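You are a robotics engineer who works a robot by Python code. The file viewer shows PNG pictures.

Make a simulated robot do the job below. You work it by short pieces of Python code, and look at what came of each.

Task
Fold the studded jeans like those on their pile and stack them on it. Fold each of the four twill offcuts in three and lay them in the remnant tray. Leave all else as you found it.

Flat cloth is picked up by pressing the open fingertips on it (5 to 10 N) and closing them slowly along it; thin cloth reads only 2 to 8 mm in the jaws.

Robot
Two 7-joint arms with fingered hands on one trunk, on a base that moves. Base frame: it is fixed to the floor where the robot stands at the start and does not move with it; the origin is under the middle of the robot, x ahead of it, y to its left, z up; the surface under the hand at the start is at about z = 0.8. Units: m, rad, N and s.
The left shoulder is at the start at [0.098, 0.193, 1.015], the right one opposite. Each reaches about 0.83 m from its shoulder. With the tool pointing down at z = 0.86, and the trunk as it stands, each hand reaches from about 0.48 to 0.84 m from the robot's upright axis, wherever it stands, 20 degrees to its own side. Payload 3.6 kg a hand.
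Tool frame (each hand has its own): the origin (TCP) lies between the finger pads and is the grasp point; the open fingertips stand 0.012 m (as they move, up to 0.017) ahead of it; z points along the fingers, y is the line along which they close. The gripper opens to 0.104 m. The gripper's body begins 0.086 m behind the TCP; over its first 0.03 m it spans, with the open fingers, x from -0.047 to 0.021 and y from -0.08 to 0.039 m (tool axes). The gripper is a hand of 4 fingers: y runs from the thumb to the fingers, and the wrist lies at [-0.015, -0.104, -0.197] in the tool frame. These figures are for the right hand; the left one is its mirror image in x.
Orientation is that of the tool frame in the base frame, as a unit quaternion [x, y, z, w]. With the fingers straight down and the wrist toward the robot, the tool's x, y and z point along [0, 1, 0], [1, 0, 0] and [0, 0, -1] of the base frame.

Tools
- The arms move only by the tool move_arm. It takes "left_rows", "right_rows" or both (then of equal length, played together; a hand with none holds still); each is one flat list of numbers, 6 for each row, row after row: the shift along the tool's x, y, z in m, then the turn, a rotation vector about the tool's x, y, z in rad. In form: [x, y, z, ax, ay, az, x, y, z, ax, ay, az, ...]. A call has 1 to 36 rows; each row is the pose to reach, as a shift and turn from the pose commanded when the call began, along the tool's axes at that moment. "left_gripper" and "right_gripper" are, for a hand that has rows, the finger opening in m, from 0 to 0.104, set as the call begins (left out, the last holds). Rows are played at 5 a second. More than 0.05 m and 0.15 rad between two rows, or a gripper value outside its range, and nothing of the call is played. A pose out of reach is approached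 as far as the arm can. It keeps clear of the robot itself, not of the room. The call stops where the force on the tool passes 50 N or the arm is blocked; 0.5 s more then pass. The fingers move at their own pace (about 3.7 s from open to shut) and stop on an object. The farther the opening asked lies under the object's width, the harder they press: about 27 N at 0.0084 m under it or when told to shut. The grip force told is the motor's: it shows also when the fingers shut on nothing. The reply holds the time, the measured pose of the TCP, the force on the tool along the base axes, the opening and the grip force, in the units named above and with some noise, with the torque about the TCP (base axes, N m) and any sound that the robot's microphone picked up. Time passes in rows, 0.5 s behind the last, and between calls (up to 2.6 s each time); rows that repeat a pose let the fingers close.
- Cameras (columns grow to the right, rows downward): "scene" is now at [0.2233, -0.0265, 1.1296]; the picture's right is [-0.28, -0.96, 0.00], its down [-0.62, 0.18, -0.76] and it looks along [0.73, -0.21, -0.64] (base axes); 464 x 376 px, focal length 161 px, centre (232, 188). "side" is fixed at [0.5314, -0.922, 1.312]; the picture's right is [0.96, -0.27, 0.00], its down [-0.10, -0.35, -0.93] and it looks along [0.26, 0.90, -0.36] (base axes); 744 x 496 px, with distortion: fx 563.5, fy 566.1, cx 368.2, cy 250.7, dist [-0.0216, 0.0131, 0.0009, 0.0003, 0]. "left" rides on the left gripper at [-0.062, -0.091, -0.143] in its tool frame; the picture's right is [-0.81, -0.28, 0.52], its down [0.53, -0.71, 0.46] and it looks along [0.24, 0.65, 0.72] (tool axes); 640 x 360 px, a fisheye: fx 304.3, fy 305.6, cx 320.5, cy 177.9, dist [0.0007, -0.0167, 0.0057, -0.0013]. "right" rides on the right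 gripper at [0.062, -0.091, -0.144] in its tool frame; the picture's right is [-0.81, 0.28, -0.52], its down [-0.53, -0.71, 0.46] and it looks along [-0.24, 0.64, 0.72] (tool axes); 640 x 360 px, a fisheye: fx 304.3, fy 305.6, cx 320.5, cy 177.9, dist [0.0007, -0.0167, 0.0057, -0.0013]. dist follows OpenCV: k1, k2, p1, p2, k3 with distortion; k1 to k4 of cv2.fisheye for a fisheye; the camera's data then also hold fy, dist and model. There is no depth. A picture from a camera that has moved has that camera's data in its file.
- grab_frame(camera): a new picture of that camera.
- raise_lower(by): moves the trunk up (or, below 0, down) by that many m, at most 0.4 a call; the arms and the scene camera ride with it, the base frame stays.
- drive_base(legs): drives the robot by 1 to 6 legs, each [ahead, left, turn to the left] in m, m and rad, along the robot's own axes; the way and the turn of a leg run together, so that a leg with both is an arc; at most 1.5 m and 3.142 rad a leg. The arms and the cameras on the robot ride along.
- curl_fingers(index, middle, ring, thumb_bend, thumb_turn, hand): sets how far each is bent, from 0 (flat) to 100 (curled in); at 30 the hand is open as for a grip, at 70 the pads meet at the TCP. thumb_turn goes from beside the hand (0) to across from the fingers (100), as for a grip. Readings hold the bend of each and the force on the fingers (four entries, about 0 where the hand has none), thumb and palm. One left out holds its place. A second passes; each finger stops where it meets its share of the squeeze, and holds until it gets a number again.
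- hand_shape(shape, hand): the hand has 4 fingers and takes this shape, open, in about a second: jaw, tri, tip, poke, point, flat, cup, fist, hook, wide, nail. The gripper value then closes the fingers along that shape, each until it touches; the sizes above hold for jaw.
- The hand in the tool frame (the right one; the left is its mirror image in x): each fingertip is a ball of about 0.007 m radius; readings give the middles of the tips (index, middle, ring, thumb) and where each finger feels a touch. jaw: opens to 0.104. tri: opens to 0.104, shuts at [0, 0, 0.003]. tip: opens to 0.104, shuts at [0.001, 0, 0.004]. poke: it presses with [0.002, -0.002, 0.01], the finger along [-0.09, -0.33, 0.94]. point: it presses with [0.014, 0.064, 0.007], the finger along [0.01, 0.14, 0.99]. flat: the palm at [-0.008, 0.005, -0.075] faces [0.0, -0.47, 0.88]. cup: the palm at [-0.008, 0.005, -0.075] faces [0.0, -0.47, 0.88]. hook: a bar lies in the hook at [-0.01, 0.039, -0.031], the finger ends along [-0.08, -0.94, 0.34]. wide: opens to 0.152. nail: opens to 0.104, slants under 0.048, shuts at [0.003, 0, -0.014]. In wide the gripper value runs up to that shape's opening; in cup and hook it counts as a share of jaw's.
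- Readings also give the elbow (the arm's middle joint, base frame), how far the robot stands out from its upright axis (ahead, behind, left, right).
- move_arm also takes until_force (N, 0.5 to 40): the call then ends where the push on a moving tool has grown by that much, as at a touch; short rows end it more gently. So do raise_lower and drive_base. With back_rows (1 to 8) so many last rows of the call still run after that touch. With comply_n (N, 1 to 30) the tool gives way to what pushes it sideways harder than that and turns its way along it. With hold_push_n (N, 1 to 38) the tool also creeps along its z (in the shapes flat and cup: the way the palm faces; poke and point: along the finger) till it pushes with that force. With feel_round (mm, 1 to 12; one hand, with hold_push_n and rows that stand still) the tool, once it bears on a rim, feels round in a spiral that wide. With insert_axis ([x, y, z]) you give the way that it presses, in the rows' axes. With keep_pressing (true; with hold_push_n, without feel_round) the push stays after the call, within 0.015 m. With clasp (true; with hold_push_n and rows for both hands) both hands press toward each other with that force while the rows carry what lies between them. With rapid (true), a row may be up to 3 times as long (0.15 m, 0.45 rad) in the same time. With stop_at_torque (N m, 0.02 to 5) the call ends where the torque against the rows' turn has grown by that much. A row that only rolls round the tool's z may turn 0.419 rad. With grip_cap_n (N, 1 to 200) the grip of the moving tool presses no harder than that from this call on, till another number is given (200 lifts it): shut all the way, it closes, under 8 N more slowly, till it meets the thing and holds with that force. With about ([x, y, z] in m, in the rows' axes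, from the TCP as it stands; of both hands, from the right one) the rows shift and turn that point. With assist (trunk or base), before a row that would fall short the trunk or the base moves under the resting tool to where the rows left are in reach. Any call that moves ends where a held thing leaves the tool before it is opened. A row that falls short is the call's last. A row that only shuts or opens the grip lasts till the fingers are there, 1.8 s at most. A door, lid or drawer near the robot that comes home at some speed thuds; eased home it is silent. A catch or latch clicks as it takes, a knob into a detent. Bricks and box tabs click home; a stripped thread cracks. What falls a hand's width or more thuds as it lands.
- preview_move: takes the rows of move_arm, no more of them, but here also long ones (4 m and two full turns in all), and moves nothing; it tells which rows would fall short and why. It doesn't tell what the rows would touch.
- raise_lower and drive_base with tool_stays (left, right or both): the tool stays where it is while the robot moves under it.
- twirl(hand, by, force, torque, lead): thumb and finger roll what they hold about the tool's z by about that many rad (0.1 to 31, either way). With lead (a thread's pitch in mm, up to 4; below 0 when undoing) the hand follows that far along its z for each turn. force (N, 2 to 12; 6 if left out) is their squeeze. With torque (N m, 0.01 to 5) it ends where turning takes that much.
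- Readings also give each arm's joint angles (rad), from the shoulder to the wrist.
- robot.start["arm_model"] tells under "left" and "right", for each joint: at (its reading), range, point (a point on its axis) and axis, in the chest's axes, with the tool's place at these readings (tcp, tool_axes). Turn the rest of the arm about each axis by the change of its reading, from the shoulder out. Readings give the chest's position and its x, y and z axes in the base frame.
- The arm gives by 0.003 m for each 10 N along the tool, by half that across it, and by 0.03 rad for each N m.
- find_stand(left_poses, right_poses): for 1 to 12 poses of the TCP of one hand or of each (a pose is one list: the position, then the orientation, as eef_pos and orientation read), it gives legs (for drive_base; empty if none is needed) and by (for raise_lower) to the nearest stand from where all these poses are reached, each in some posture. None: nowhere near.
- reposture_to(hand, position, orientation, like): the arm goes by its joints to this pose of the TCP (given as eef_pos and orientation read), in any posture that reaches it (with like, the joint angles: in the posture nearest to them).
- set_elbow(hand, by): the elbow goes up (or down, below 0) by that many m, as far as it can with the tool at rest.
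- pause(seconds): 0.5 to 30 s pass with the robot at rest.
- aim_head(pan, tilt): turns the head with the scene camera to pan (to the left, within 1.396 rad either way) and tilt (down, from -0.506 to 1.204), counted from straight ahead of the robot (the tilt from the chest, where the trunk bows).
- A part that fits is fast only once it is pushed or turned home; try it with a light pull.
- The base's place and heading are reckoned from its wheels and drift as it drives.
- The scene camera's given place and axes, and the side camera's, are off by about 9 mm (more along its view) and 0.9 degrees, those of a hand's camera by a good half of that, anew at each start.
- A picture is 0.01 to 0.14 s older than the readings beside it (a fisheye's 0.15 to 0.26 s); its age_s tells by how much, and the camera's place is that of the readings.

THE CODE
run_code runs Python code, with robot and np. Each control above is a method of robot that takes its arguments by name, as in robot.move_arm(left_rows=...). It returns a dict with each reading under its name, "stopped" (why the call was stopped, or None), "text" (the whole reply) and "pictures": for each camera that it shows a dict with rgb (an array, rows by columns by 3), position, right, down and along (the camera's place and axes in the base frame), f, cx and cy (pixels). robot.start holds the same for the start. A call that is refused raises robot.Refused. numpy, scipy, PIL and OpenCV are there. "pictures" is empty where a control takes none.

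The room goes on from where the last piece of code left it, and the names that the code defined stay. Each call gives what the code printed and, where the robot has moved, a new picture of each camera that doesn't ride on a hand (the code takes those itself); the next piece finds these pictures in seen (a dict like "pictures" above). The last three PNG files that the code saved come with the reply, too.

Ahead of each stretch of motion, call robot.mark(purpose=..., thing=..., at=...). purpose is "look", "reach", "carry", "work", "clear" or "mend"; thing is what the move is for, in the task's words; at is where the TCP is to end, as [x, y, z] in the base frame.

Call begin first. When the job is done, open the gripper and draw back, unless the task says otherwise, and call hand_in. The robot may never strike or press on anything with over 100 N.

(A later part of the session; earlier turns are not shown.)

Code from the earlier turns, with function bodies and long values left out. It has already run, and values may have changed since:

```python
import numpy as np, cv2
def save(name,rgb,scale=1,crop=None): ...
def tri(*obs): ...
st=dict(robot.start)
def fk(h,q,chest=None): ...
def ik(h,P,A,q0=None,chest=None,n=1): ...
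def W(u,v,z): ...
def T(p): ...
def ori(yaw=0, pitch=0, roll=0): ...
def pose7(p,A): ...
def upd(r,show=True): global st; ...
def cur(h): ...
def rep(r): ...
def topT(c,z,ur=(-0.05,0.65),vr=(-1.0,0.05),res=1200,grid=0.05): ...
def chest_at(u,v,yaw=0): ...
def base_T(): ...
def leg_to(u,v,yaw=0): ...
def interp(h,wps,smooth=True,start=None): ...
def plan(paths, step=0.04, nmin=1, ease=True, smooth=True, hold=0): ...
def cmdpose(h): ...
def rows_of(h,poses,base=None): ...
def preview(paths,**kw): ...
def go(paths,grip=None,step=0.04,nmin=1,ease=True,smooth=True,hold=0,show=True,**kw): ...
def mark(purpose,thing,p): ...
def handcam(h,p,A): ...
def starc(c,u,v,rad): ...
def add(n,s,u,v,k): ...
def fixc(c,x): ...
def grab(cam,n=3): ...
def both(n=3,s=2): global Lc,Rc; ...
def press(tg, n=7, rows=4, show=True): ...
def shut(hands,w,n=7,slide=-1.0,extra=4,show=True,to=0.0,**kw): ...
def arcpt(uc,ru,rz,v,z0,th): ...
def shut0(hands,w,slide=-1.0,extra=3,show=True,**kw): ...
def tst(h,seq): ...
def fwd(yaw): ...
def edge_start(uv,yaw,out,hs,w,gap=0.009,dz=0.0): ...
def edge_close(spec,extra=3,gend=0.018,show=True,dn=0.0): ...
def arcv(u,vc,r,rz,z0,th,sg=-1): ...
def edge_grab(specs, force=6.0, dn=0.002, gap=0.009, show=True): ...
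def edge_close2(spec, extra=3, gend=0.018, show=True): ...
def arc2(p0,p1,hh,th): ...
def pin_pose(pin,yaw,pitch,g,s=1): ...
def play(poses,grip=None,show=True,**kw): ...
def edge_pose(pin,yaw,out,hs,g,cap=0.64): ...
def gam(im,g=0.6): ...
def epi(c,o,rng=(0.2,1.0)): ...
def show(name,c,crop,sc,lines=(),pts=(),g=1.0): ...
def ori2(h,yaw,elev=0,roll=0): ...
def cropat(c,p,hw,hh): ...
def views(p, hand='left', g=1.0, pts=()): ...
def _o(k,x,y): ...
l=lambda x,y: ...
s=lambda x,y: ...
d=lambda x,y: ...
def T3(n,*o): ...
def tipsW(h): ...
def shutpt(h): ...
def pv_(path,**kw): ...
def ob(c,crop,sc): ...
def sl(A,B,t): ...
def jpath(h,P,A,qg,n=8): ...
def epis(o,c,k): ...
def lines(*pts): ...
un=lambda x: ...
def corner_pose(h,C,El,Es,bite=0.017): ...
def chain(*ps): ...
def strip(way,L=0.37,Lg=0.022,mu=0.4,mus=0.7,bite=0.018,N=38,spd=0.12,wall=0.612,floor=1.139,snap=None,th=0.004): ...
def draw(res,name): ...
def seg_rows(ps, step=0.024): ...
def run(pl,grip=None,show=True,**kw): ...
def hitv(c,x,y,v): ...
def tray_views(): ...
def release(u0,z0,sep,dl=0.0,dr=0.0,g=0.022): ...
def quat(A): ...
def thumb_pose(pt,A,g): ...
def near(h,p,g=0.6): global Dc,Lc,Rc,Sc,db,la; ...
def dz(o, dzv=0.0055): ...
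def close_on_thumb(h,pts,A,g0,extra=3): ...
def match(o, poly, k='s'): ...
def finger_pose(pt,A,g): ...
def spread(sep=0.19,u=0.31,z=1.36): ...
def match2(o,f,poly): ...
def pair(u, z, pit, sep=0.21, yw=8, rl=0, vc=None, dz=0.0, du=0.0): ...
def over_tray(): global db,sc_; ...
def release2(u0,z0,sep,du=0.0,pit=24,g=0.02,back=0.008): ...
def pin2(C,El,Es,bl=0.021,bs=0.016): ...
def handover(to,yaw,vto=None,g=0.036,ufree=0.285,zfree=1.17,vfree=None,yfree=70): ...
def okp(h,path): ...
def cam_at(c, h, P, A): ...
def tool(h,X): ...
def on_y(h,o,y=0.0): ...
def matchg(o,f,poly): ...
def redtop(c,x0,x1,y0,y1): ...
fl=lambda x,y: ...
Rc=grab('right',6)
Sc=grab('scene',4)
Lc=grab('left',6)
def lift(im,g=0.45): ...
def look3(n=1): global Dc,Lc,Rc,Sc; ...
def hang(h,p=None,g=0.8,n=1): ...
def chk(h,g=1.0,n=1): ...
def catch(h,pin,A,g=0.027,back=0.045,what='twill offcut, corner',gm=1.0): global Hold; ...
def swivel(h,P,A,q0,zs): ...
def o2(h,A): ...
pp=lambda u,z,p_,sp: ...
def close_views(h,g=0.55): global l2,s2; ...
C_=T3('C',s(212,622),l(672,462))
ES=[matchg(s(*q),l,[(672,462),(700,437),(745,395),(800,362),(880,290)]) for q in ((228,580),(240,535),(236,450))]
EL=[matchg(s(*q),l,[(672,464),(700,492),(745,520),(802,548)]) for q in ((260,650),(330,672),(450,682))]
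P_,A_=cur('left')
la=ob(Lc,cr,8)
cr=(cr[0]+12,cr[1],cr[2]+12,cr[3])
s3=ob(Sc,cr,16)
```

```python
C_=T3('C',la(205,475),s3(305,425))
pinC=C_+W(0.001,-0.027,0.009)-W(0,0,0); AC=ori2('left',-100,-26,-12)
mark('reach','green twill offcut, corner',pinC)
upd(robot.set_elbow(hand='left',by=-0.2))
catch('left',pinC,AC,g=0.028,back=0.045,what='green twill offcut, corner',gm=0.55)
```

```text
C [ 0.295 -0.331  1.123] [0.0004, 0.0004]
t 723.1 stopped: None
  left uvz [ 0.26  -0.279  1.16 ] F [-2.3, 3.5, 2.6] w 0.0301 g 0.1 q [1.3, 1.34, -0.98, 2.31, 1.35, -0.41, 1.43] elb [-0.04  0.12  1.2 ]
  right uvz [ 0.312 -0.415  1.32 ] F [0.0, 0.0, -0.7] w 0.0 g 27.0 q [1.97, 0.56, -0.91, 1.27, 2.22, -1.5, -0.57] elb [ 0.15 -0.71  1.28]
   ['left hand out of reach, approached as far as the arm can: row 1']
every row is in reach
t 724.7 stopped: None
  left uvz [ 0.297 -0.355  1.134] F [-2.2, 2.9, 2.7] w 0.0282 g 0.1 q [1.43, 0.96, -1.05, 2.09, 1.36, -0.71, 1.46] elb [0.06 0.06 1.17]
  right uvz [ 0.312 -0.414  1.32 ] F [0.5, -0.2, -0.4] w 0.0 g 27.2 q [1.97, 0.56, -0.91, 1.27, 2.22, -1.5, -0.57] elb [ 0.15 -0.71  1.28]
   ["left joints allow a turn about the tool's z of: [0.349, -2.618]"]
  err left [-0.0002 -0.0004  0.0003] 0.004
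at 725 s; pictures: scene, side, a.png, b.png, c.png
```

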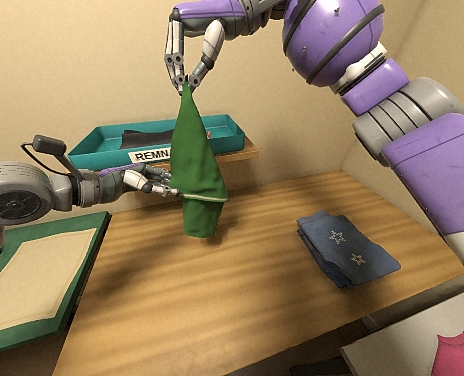

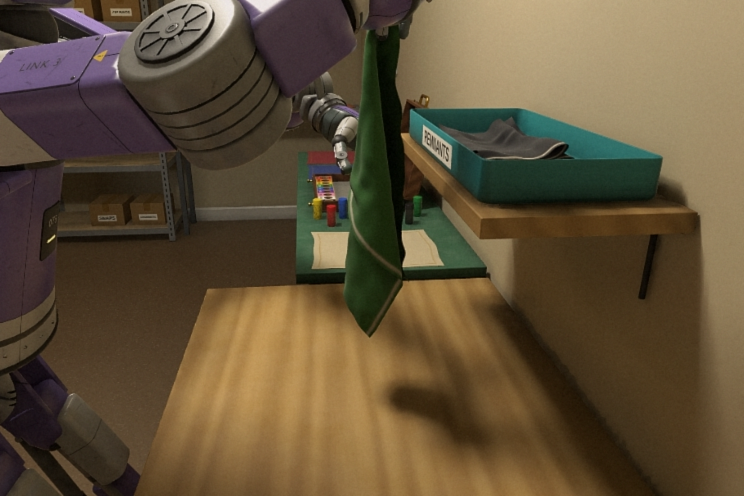

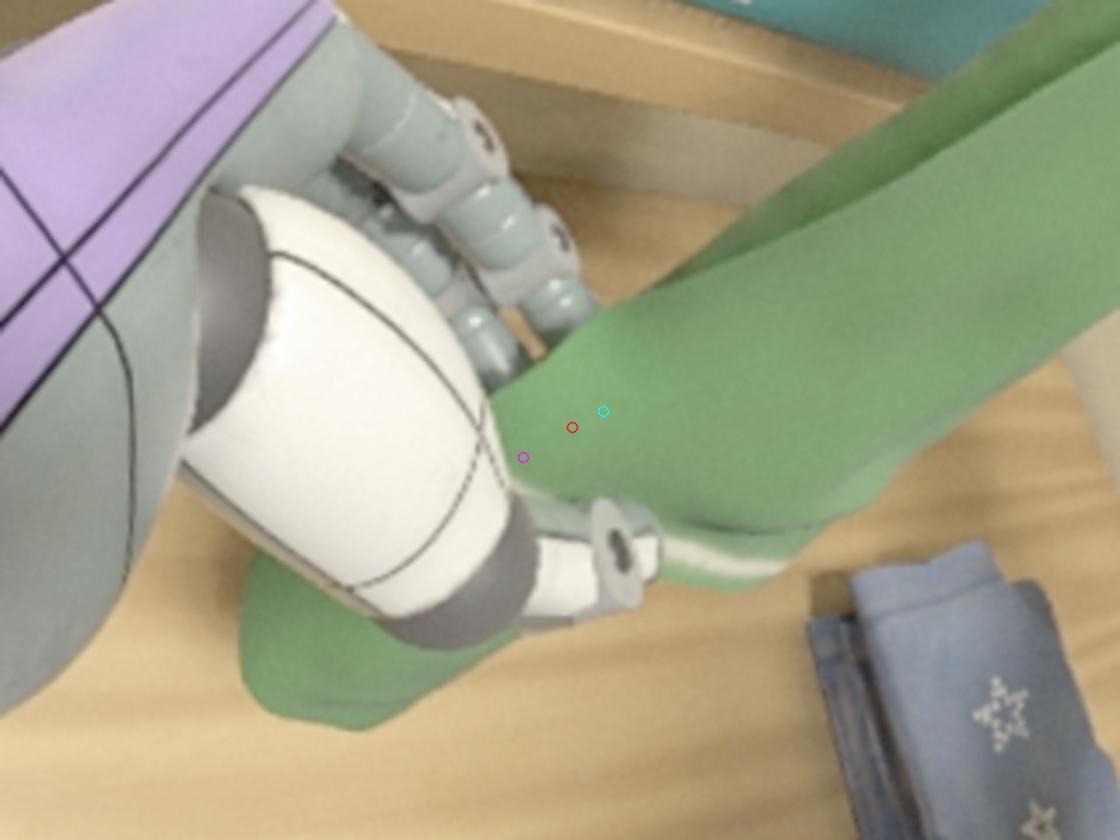

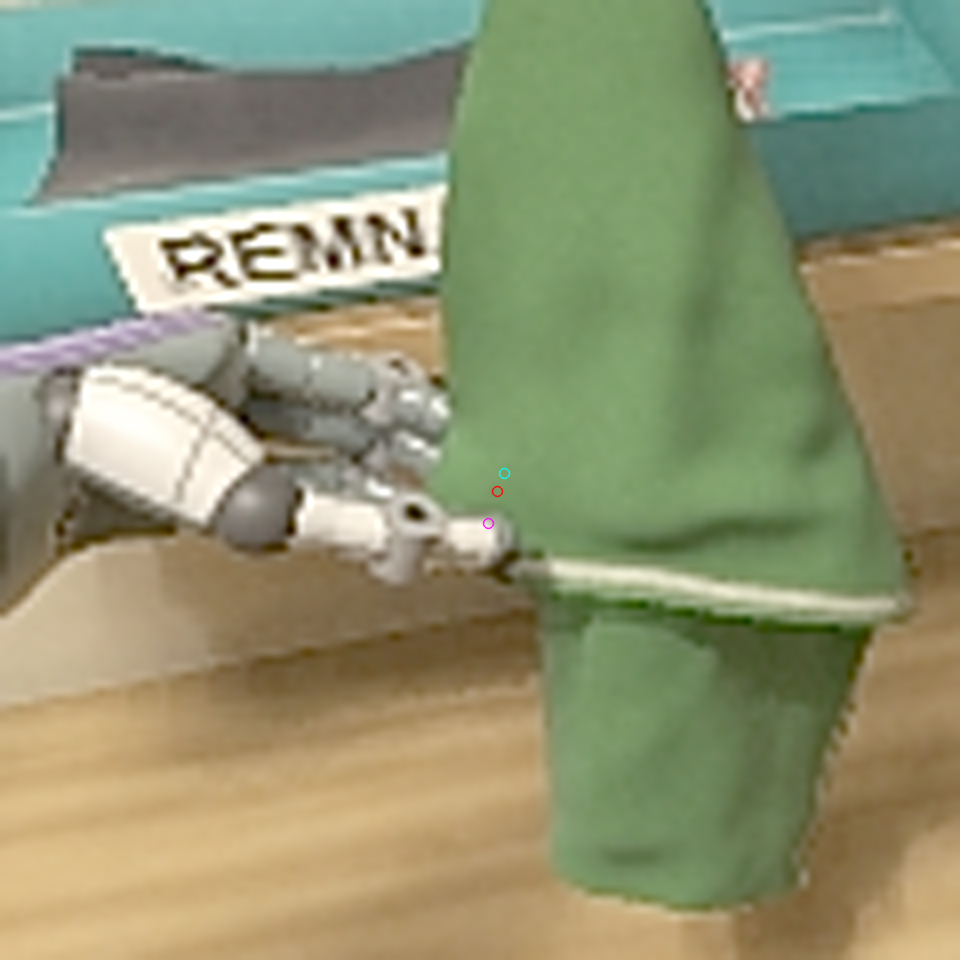

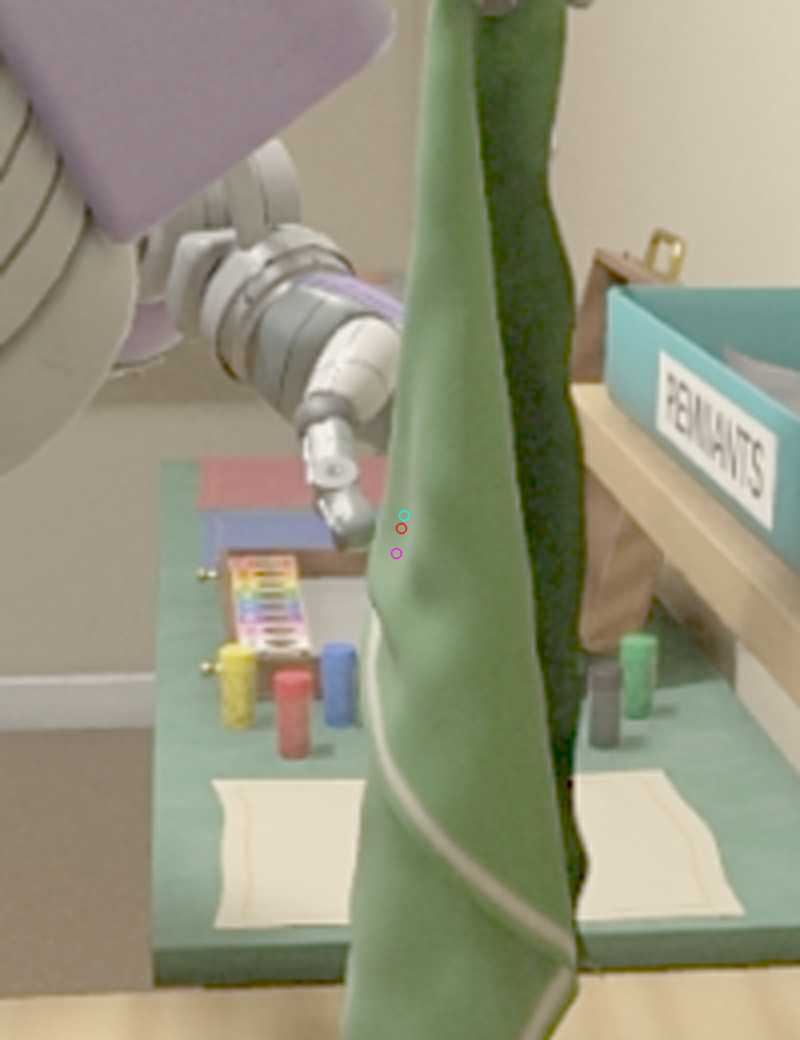

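```python
close_views('left')
```

```text
at 725 s; pictures: a.png, c.png, b.png
```

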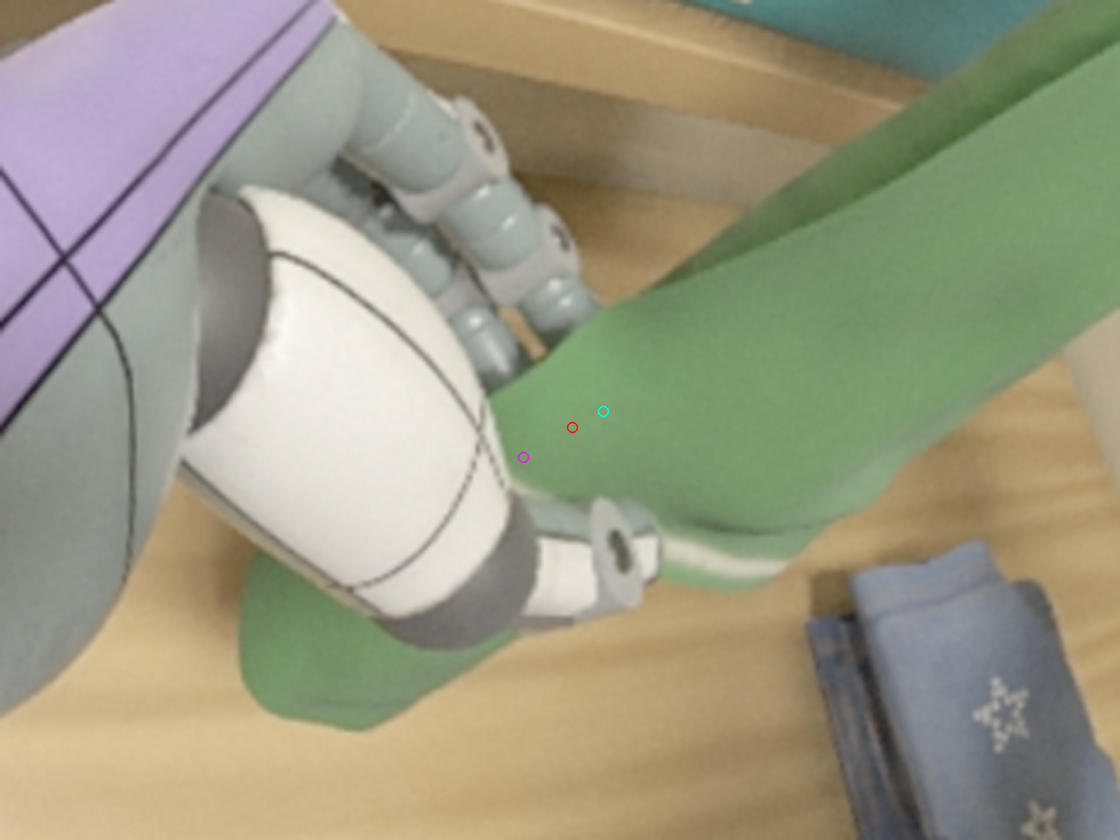

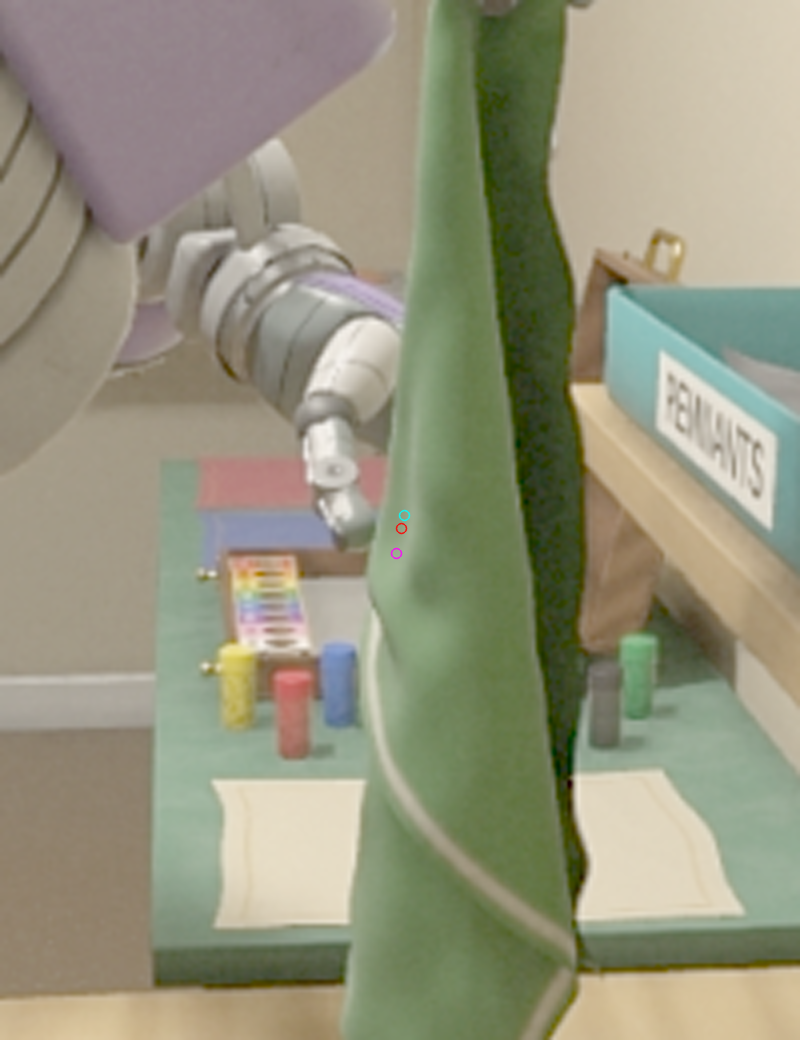

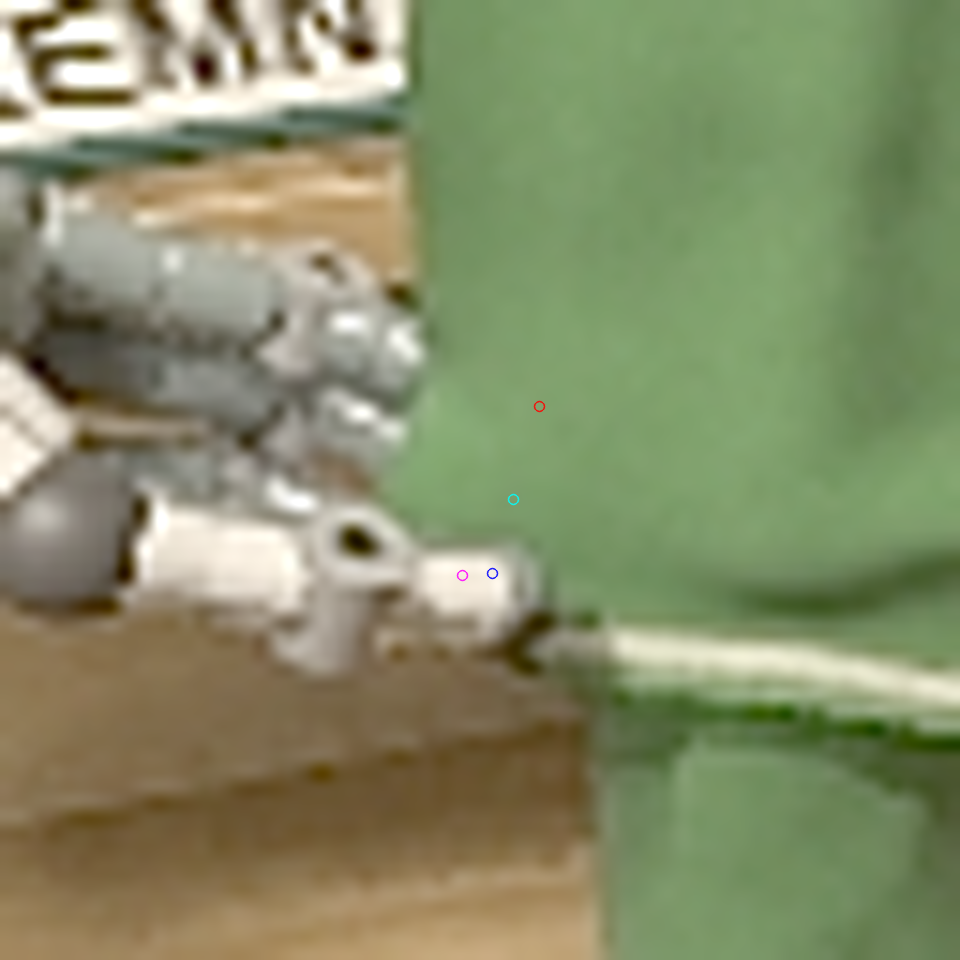

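```python
p,A=cur('left'); tg=p+A@np.array([0.0,0.001,0.001])
mark('reach','green twill offcut, corner',tg)
run({'left':[(tg,A)]*7},grip={'left':0.0})
close_views('left')
e=pair(0.31,1.36,35,0.19,14,12)
AL0=cur('left')[1]; AR0=cur('right')[1]
mid={'left':(W(0.305,-0.295,1.21),sl(AL0,e['left'][1],0.5)),'right':(W(0.305,-0.43,1.33),sl(AR0,e['right'][1],0.5))}
path=chain(mid,e); print(pv_(path,step=0.035))
pl=plan(path,step=0.035); print(np.round([np.linalg.norm(a[0]-b[0]) for a,b in zip(pl['left'],pl['right'])],3))
```

```text
t 726.6 stopped: None
  left uvz [ 0.297 -0.355  1.133] F [-2.1, 2.9, 2.7] w 0.0 g 27.0 q [1.43, 0.96, -1.05, 2.09, 1.36, -0.71, 1.46] elb [0.06 0.06 1.16]
  right uvz [ 0.312 -0.415  1.32 ] F [0.4, -0.1, -0.5] w 0.0 g 26.7 q [1.97, 0.56, -0.91, 1.27, 2.22, -1.5, -0.57] elb [ 0.15 -0.71  1.28]
   ['left_mean force: [-1.99, 2.87, 2.76]', 'right_mean force: [0.47, -0.18, -0.4]', "left joints allow a turn about the tool's z of: [0.349, -2.618]"]
(12, 'every row is in reach')
[0.196 0.193 0.189 0.186 0.183 0.181 0.179 0.178 0.179 0.183 0.189 0.192]
at 728 s; pictures: scene, side, a.png, c.png, b.png
```

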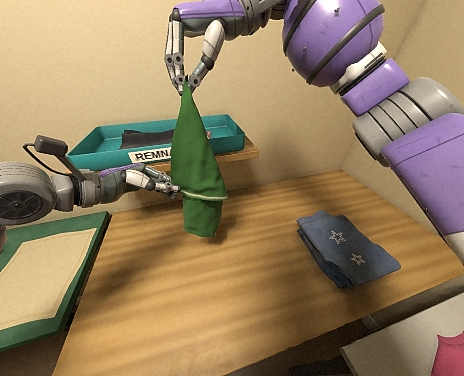

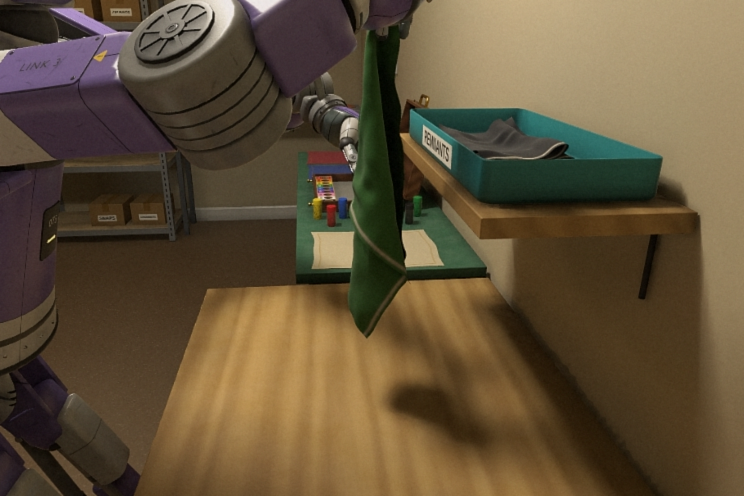

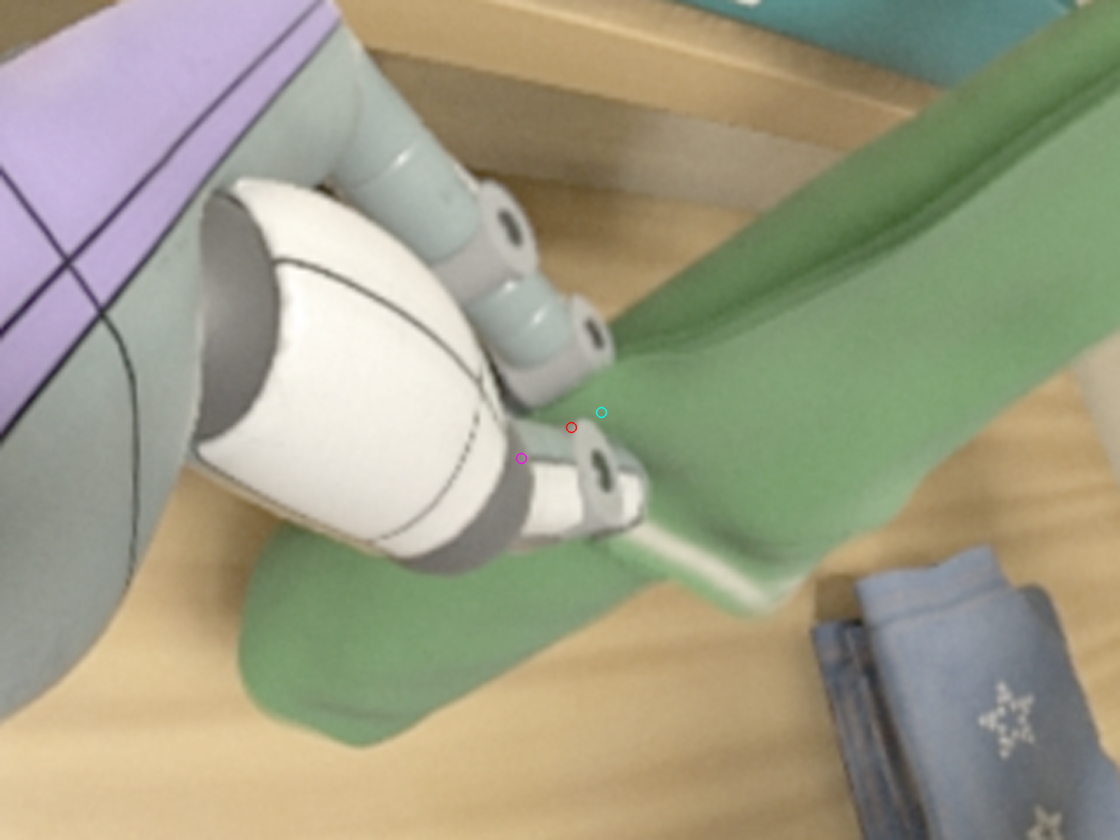

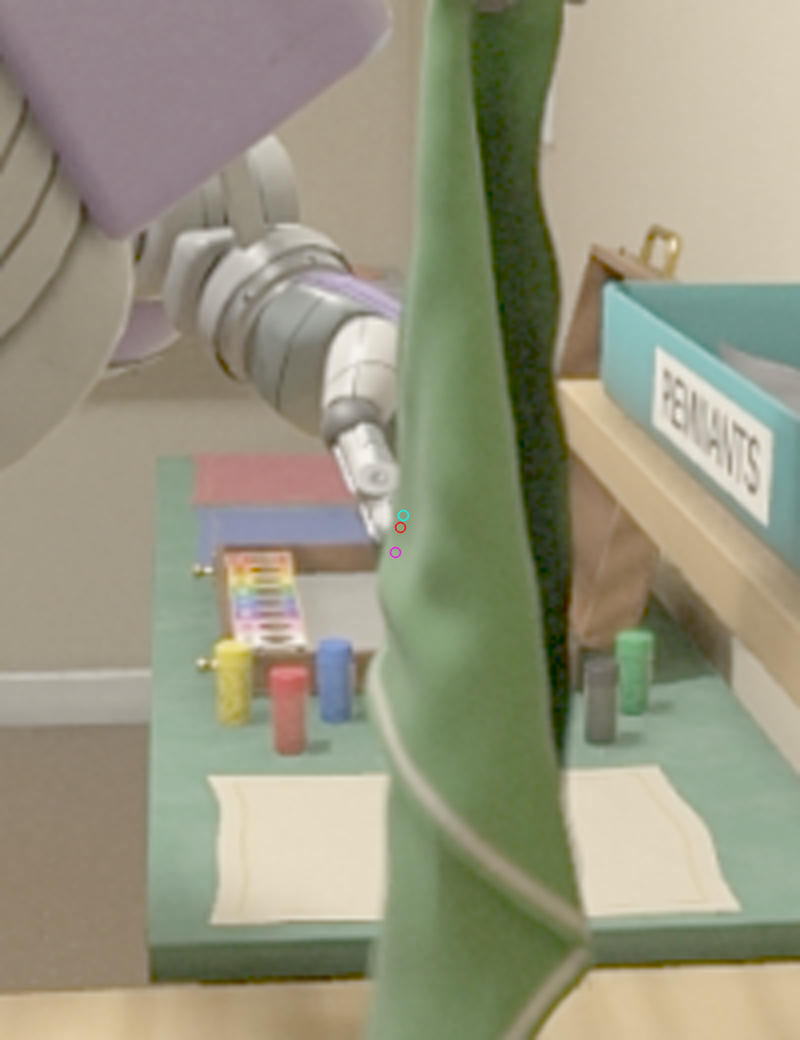

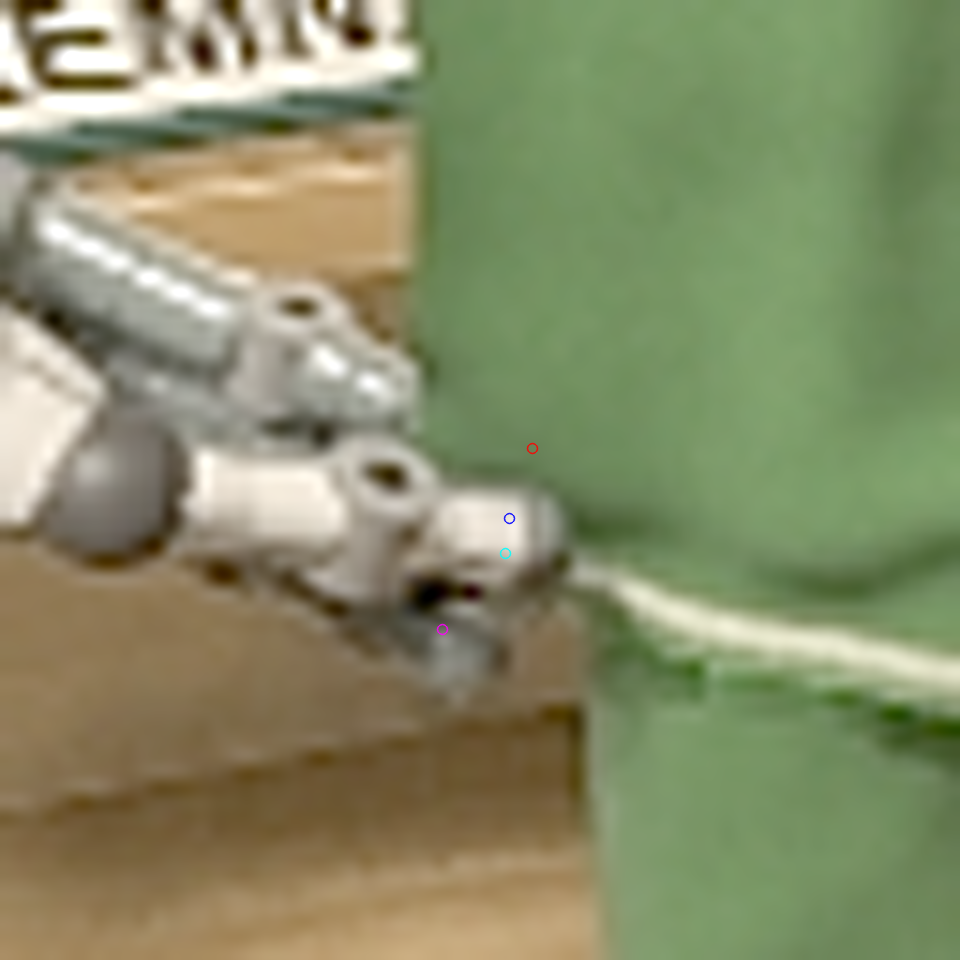

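```python
mark('work','green twill offcut, spread',e['right'][0]); go(path,step=0.035)
```

```text
t 731.1 stopped: None
  left uvz [ 0.308 -0.245  1.364] F [-1.4, 2.1, 0.2] w 0.0 g 27.0 q [2.04, 1.01, -0.9, 2.15, 1.2, -1.24, 0.95] elb [0.05 0.07 1.29]
  right uvz [ 0.308 -0.436  1.364] F [0.2, 0.2, -0.4] w 0.0 g 26.9 q [2.21, 0.88, -1.11, 2.16, 1.1, -1.25, 1.15] elb [ 0.08 -0.79  1.32]
   ["left joints allow a turn about the tool's z of: [3.491, -2.269]", "right joints allow a turn about the tool's z of: [2.269, -3.665]"]
  err left [-0.0001 -0.0013  0.0009] 0.006
  err right [-0.0002 -0.      0.0008] 0.007
at 731 s; pictures: scene, side
```

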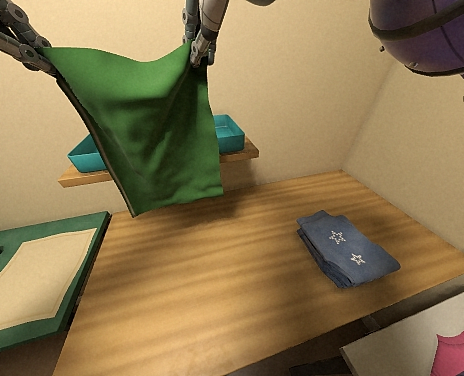

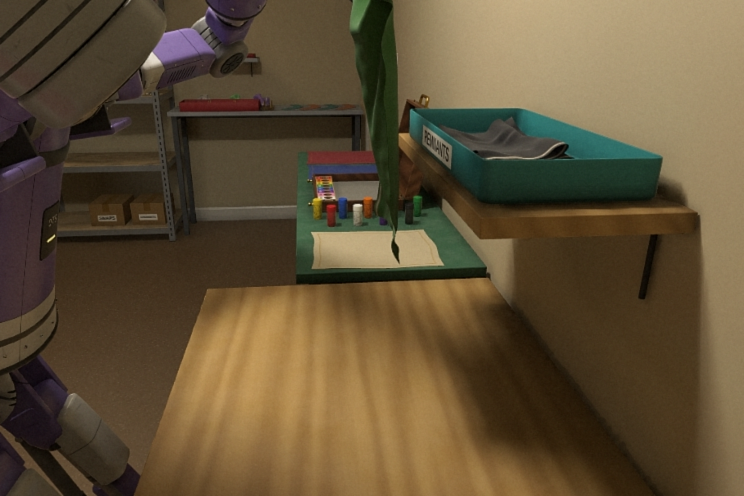

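```python
look3(3); save('a.png',gam(Lc['rgb'],0.6),2); save('b.png',gam(Rc['rgb'],0.6),2); show('c.png',Sc,(10,0,270,260),4,g=0.6)
la=ob(Lc,(0,0),2); ra=ob(Rc,(0,0),2); sc4=ob(Sc,(10,0),4)
```

```text
at 733 s; pictures: a.png, b.png, c.png
```

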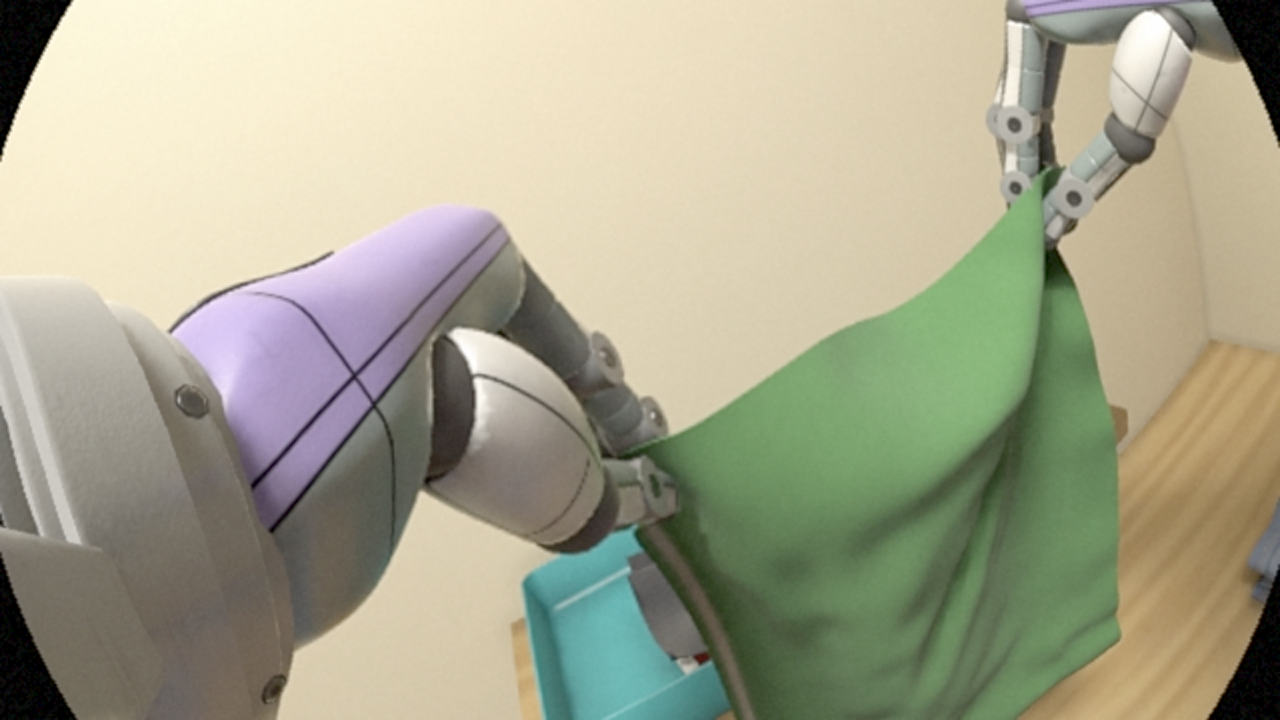

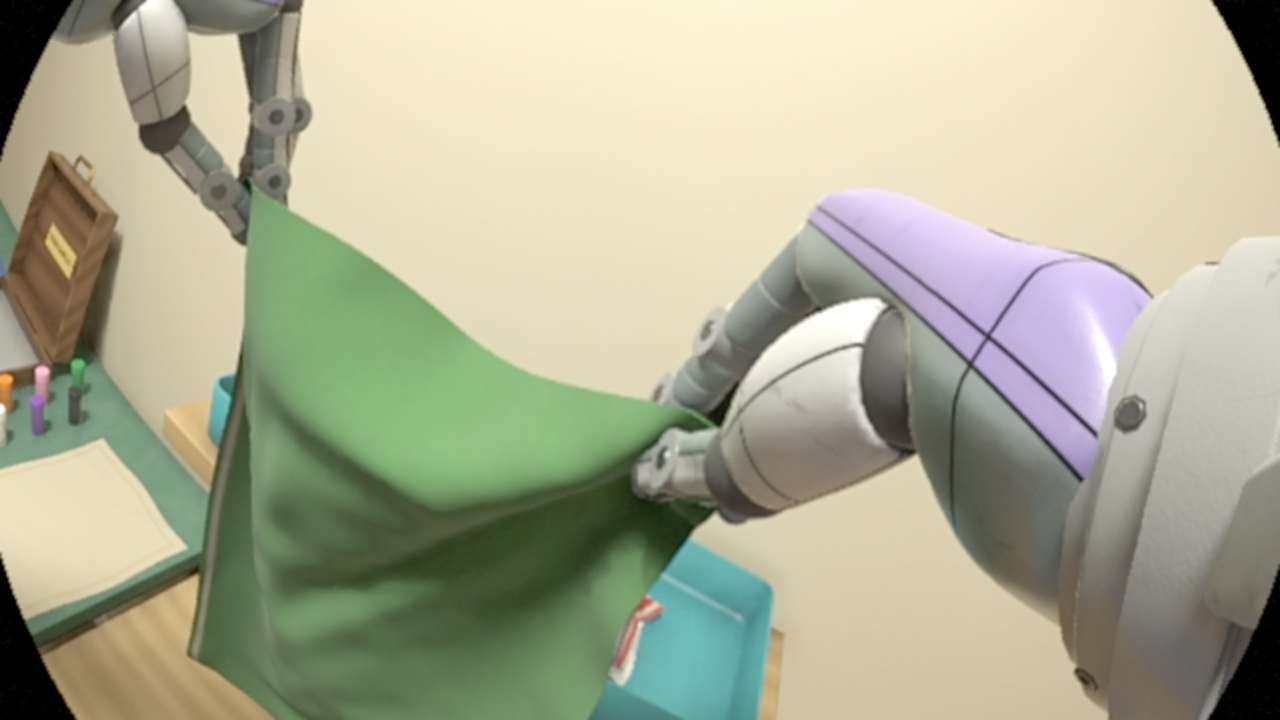

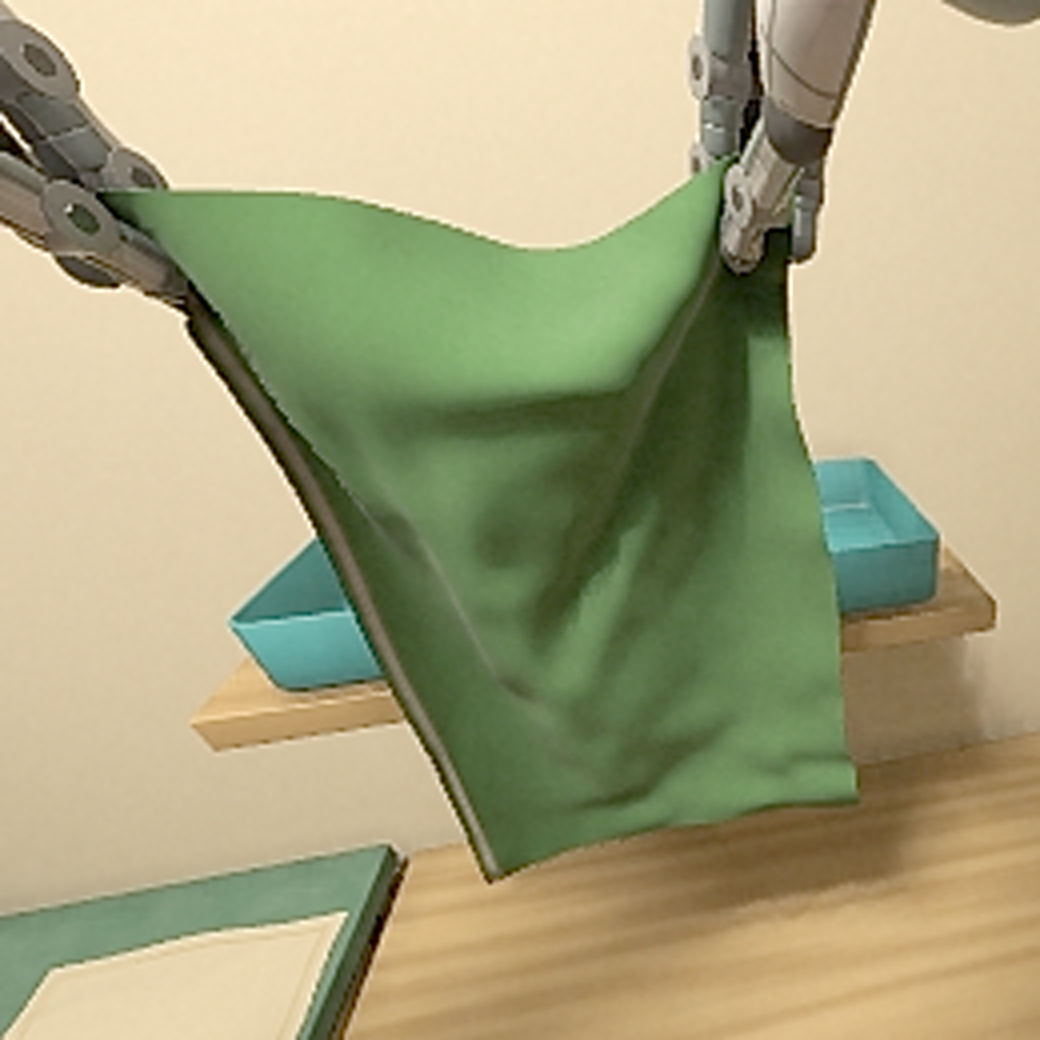

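```python
Rtop=[(252,185),(300,217),(360,252),(420,295),(470,340),(520,370),(580,388),(650,400),(700,412)]
Ltop=[(620,452),(670,437),(730,404),(790,366),(840,332),(890,312),(940,280),(990,232),(1045,172)]
qs=((170,190),(250,191),(330,197),(410,215),(480,238),(550,250),(610,236),(670,203),(715,167))
P=[matchg(sc4(*q),ra,Rtop) for q in qs]; print()
P2=[matchg(sc4(*q),la,Ltop) for q in qs]
for PP in (P,P2):
    PP=np.array(PP); print(np.linalg.norm(np.diff(PP,axis=0),axis=1).sum(),np.linalg.norm(PP[0]-PP[-1]))
T3('BL',sc4(488,882),ra(188,655)); T3('BR',sc4(858,800),la(1121,638))
cr=cropat(Rc,cur('left')[0],40,40); show('a.png',Rc,cr,11,g=0.5); cr=cropat(Sc,cur('left')[0],30,30); show('b.png',Sc,cr,14,g=0.45)
```

```text
[ 0.312 -0.257  1.37 ] 0.0 [282. 205.]
[ 0.313 -0.278  1.37 ] 0.0 [315. 226.]
[ 0.319 -0.298  1.368] 0.0001 [357. 250.]
[ 0.329 -0.318  1.363] 0.0 [405. 284.]
[ 0.338 -0.337  1.356] 0.0001 [449. 321.]
[ 0.345 -0.36   1.352] 0.0 [501. 358.]
[ 0.344 -0.385  1.356] 0.0001 [557. 381.]
[ 0.339 -0.411  1.366] 0.0001 [625. 396.]
[ 0.326 -0.429  1.376] 0.0 [678. 407.]

[ 0.301 -0.262  1.37 ] 0.0 [686. 428.]
[ 0.302 -0.283  1.369] 0.0001 [747. 393.]
[ 0.306 -0.303  1.368] 0.0 [797. 361.]
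[ 0.318 -0.321  1.363] 0.0 [828. 340.]
[ 0.333 -0.338  1.356] 0.0 [848. 329.]
[ 0.335 -0.362  1.352] 0.0 [894. 309.]
[ 0.327 -0.386  1.356] 0.0001 [945. 275.]
[ 0.318 -0.41   1.366] 0.0 [993. 229.]
[ 0.308 -0.428  1.375] 0.0001 [1028.  190.]
0.1895440855989739 0.1729673668643886
0.18736856091467471 0.16610358214078347
BL [ 0.323 -0.216  1.025] [0.0013, 0.0013]
BR [ 0.304 -0.468  1.053] [0.0026, 0.0026]
at 733 s; pictures: a.png, b.png
```

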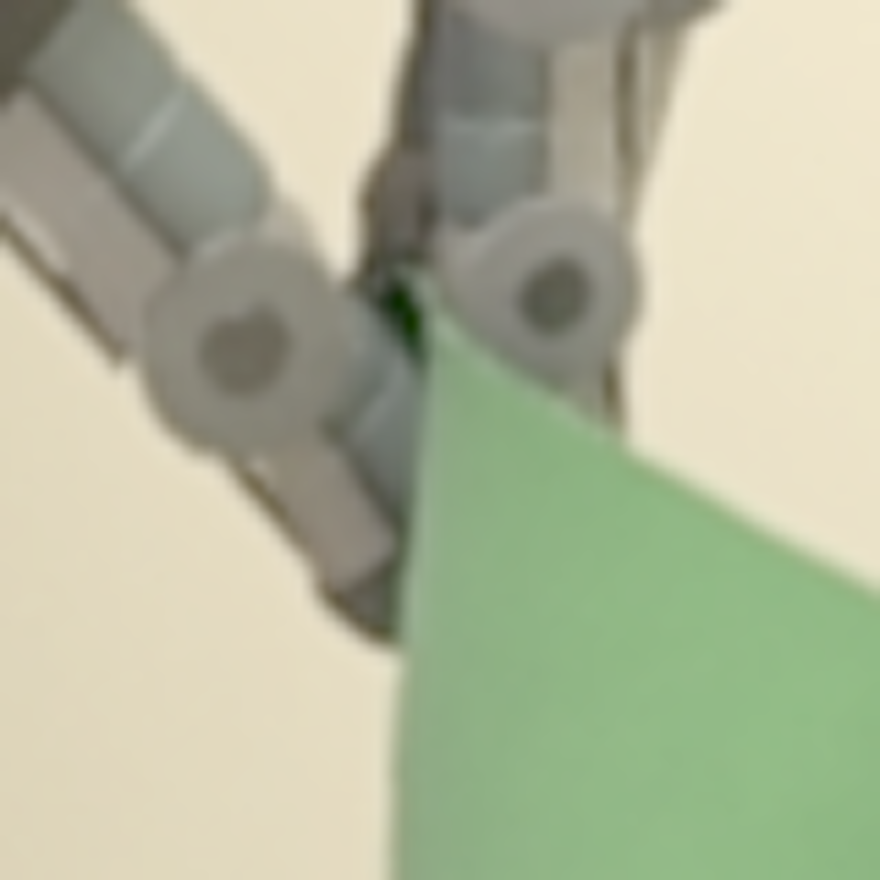

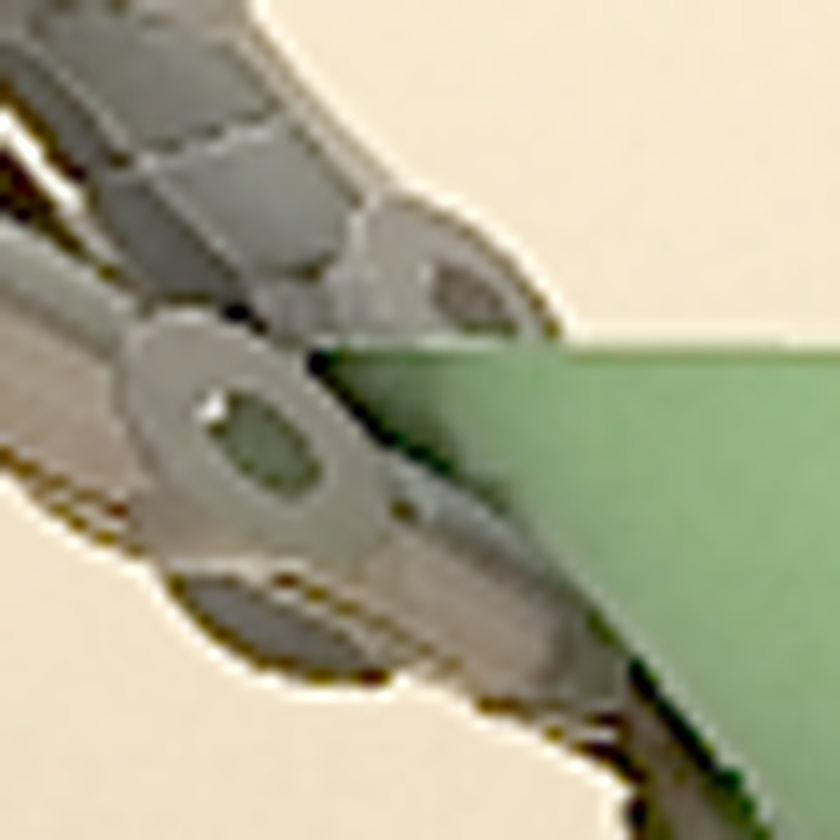

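```python
SEP=0.212
path=chain(pair(0.325,1.47,43,0.203,11,7),pair(0.37,1.56,48,0.209,9,3),pair(0.47,1.572,48,SEP),pair(0.532,1.555,46,SEP))
n,t=pv_(path,step=0.03); print(n,t)
if 'every row' in t:
    mark('carry','green twill offcut',path['right'][-1][0]); go(path,step=0.03)
```

```text
14 every row is in reach
t 736.1 stopped: None
  left uvz [ 0.53  -0.233  1.557] F [-2.0, 2.1, 0.8] w 0.0 g 27.1 q [2.44, 0.28, -1.03, 0.74, 0.96, -1.0, 0.31] elb [ 0.13 -0.11  1.41]
  right uvz [ 0.53  -0.445  1.556] F [0.3, 0.7, -0.4] w 0.0 g 27.0 q [2.48, 0.18, -1.17, 0.69, 0.98, -0.97, 0.44] elb [ 0.13 -0.59  1.42]
   ["left joints allow a turn about the tool's z of: [0.349, -0.698]", "right joints allow a turn about the tool's z of: [0.524, -0.349]"]
  err left [ 0.      0.0005 -0.    ] 0.003
  err right [ 0.0006  0.0017 -0.0015] 0.006
at 736 s; pictures: scene, side
```

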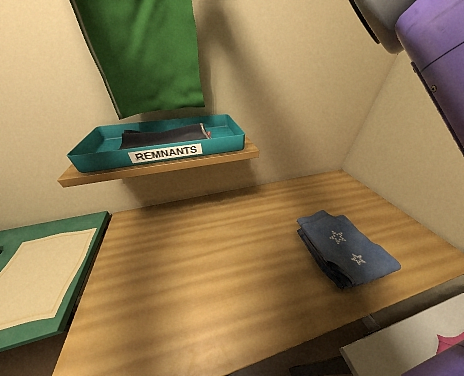

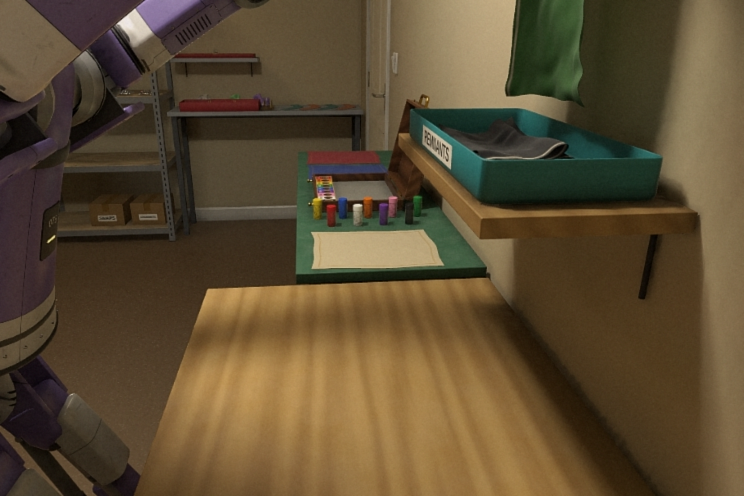

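```python
over_tray()
```

```text
[ 0.532 -0.233  1.555] [ 0.533 -0.444  1.553]
at 738 s; pictures: a.png, b.png, c.png
```

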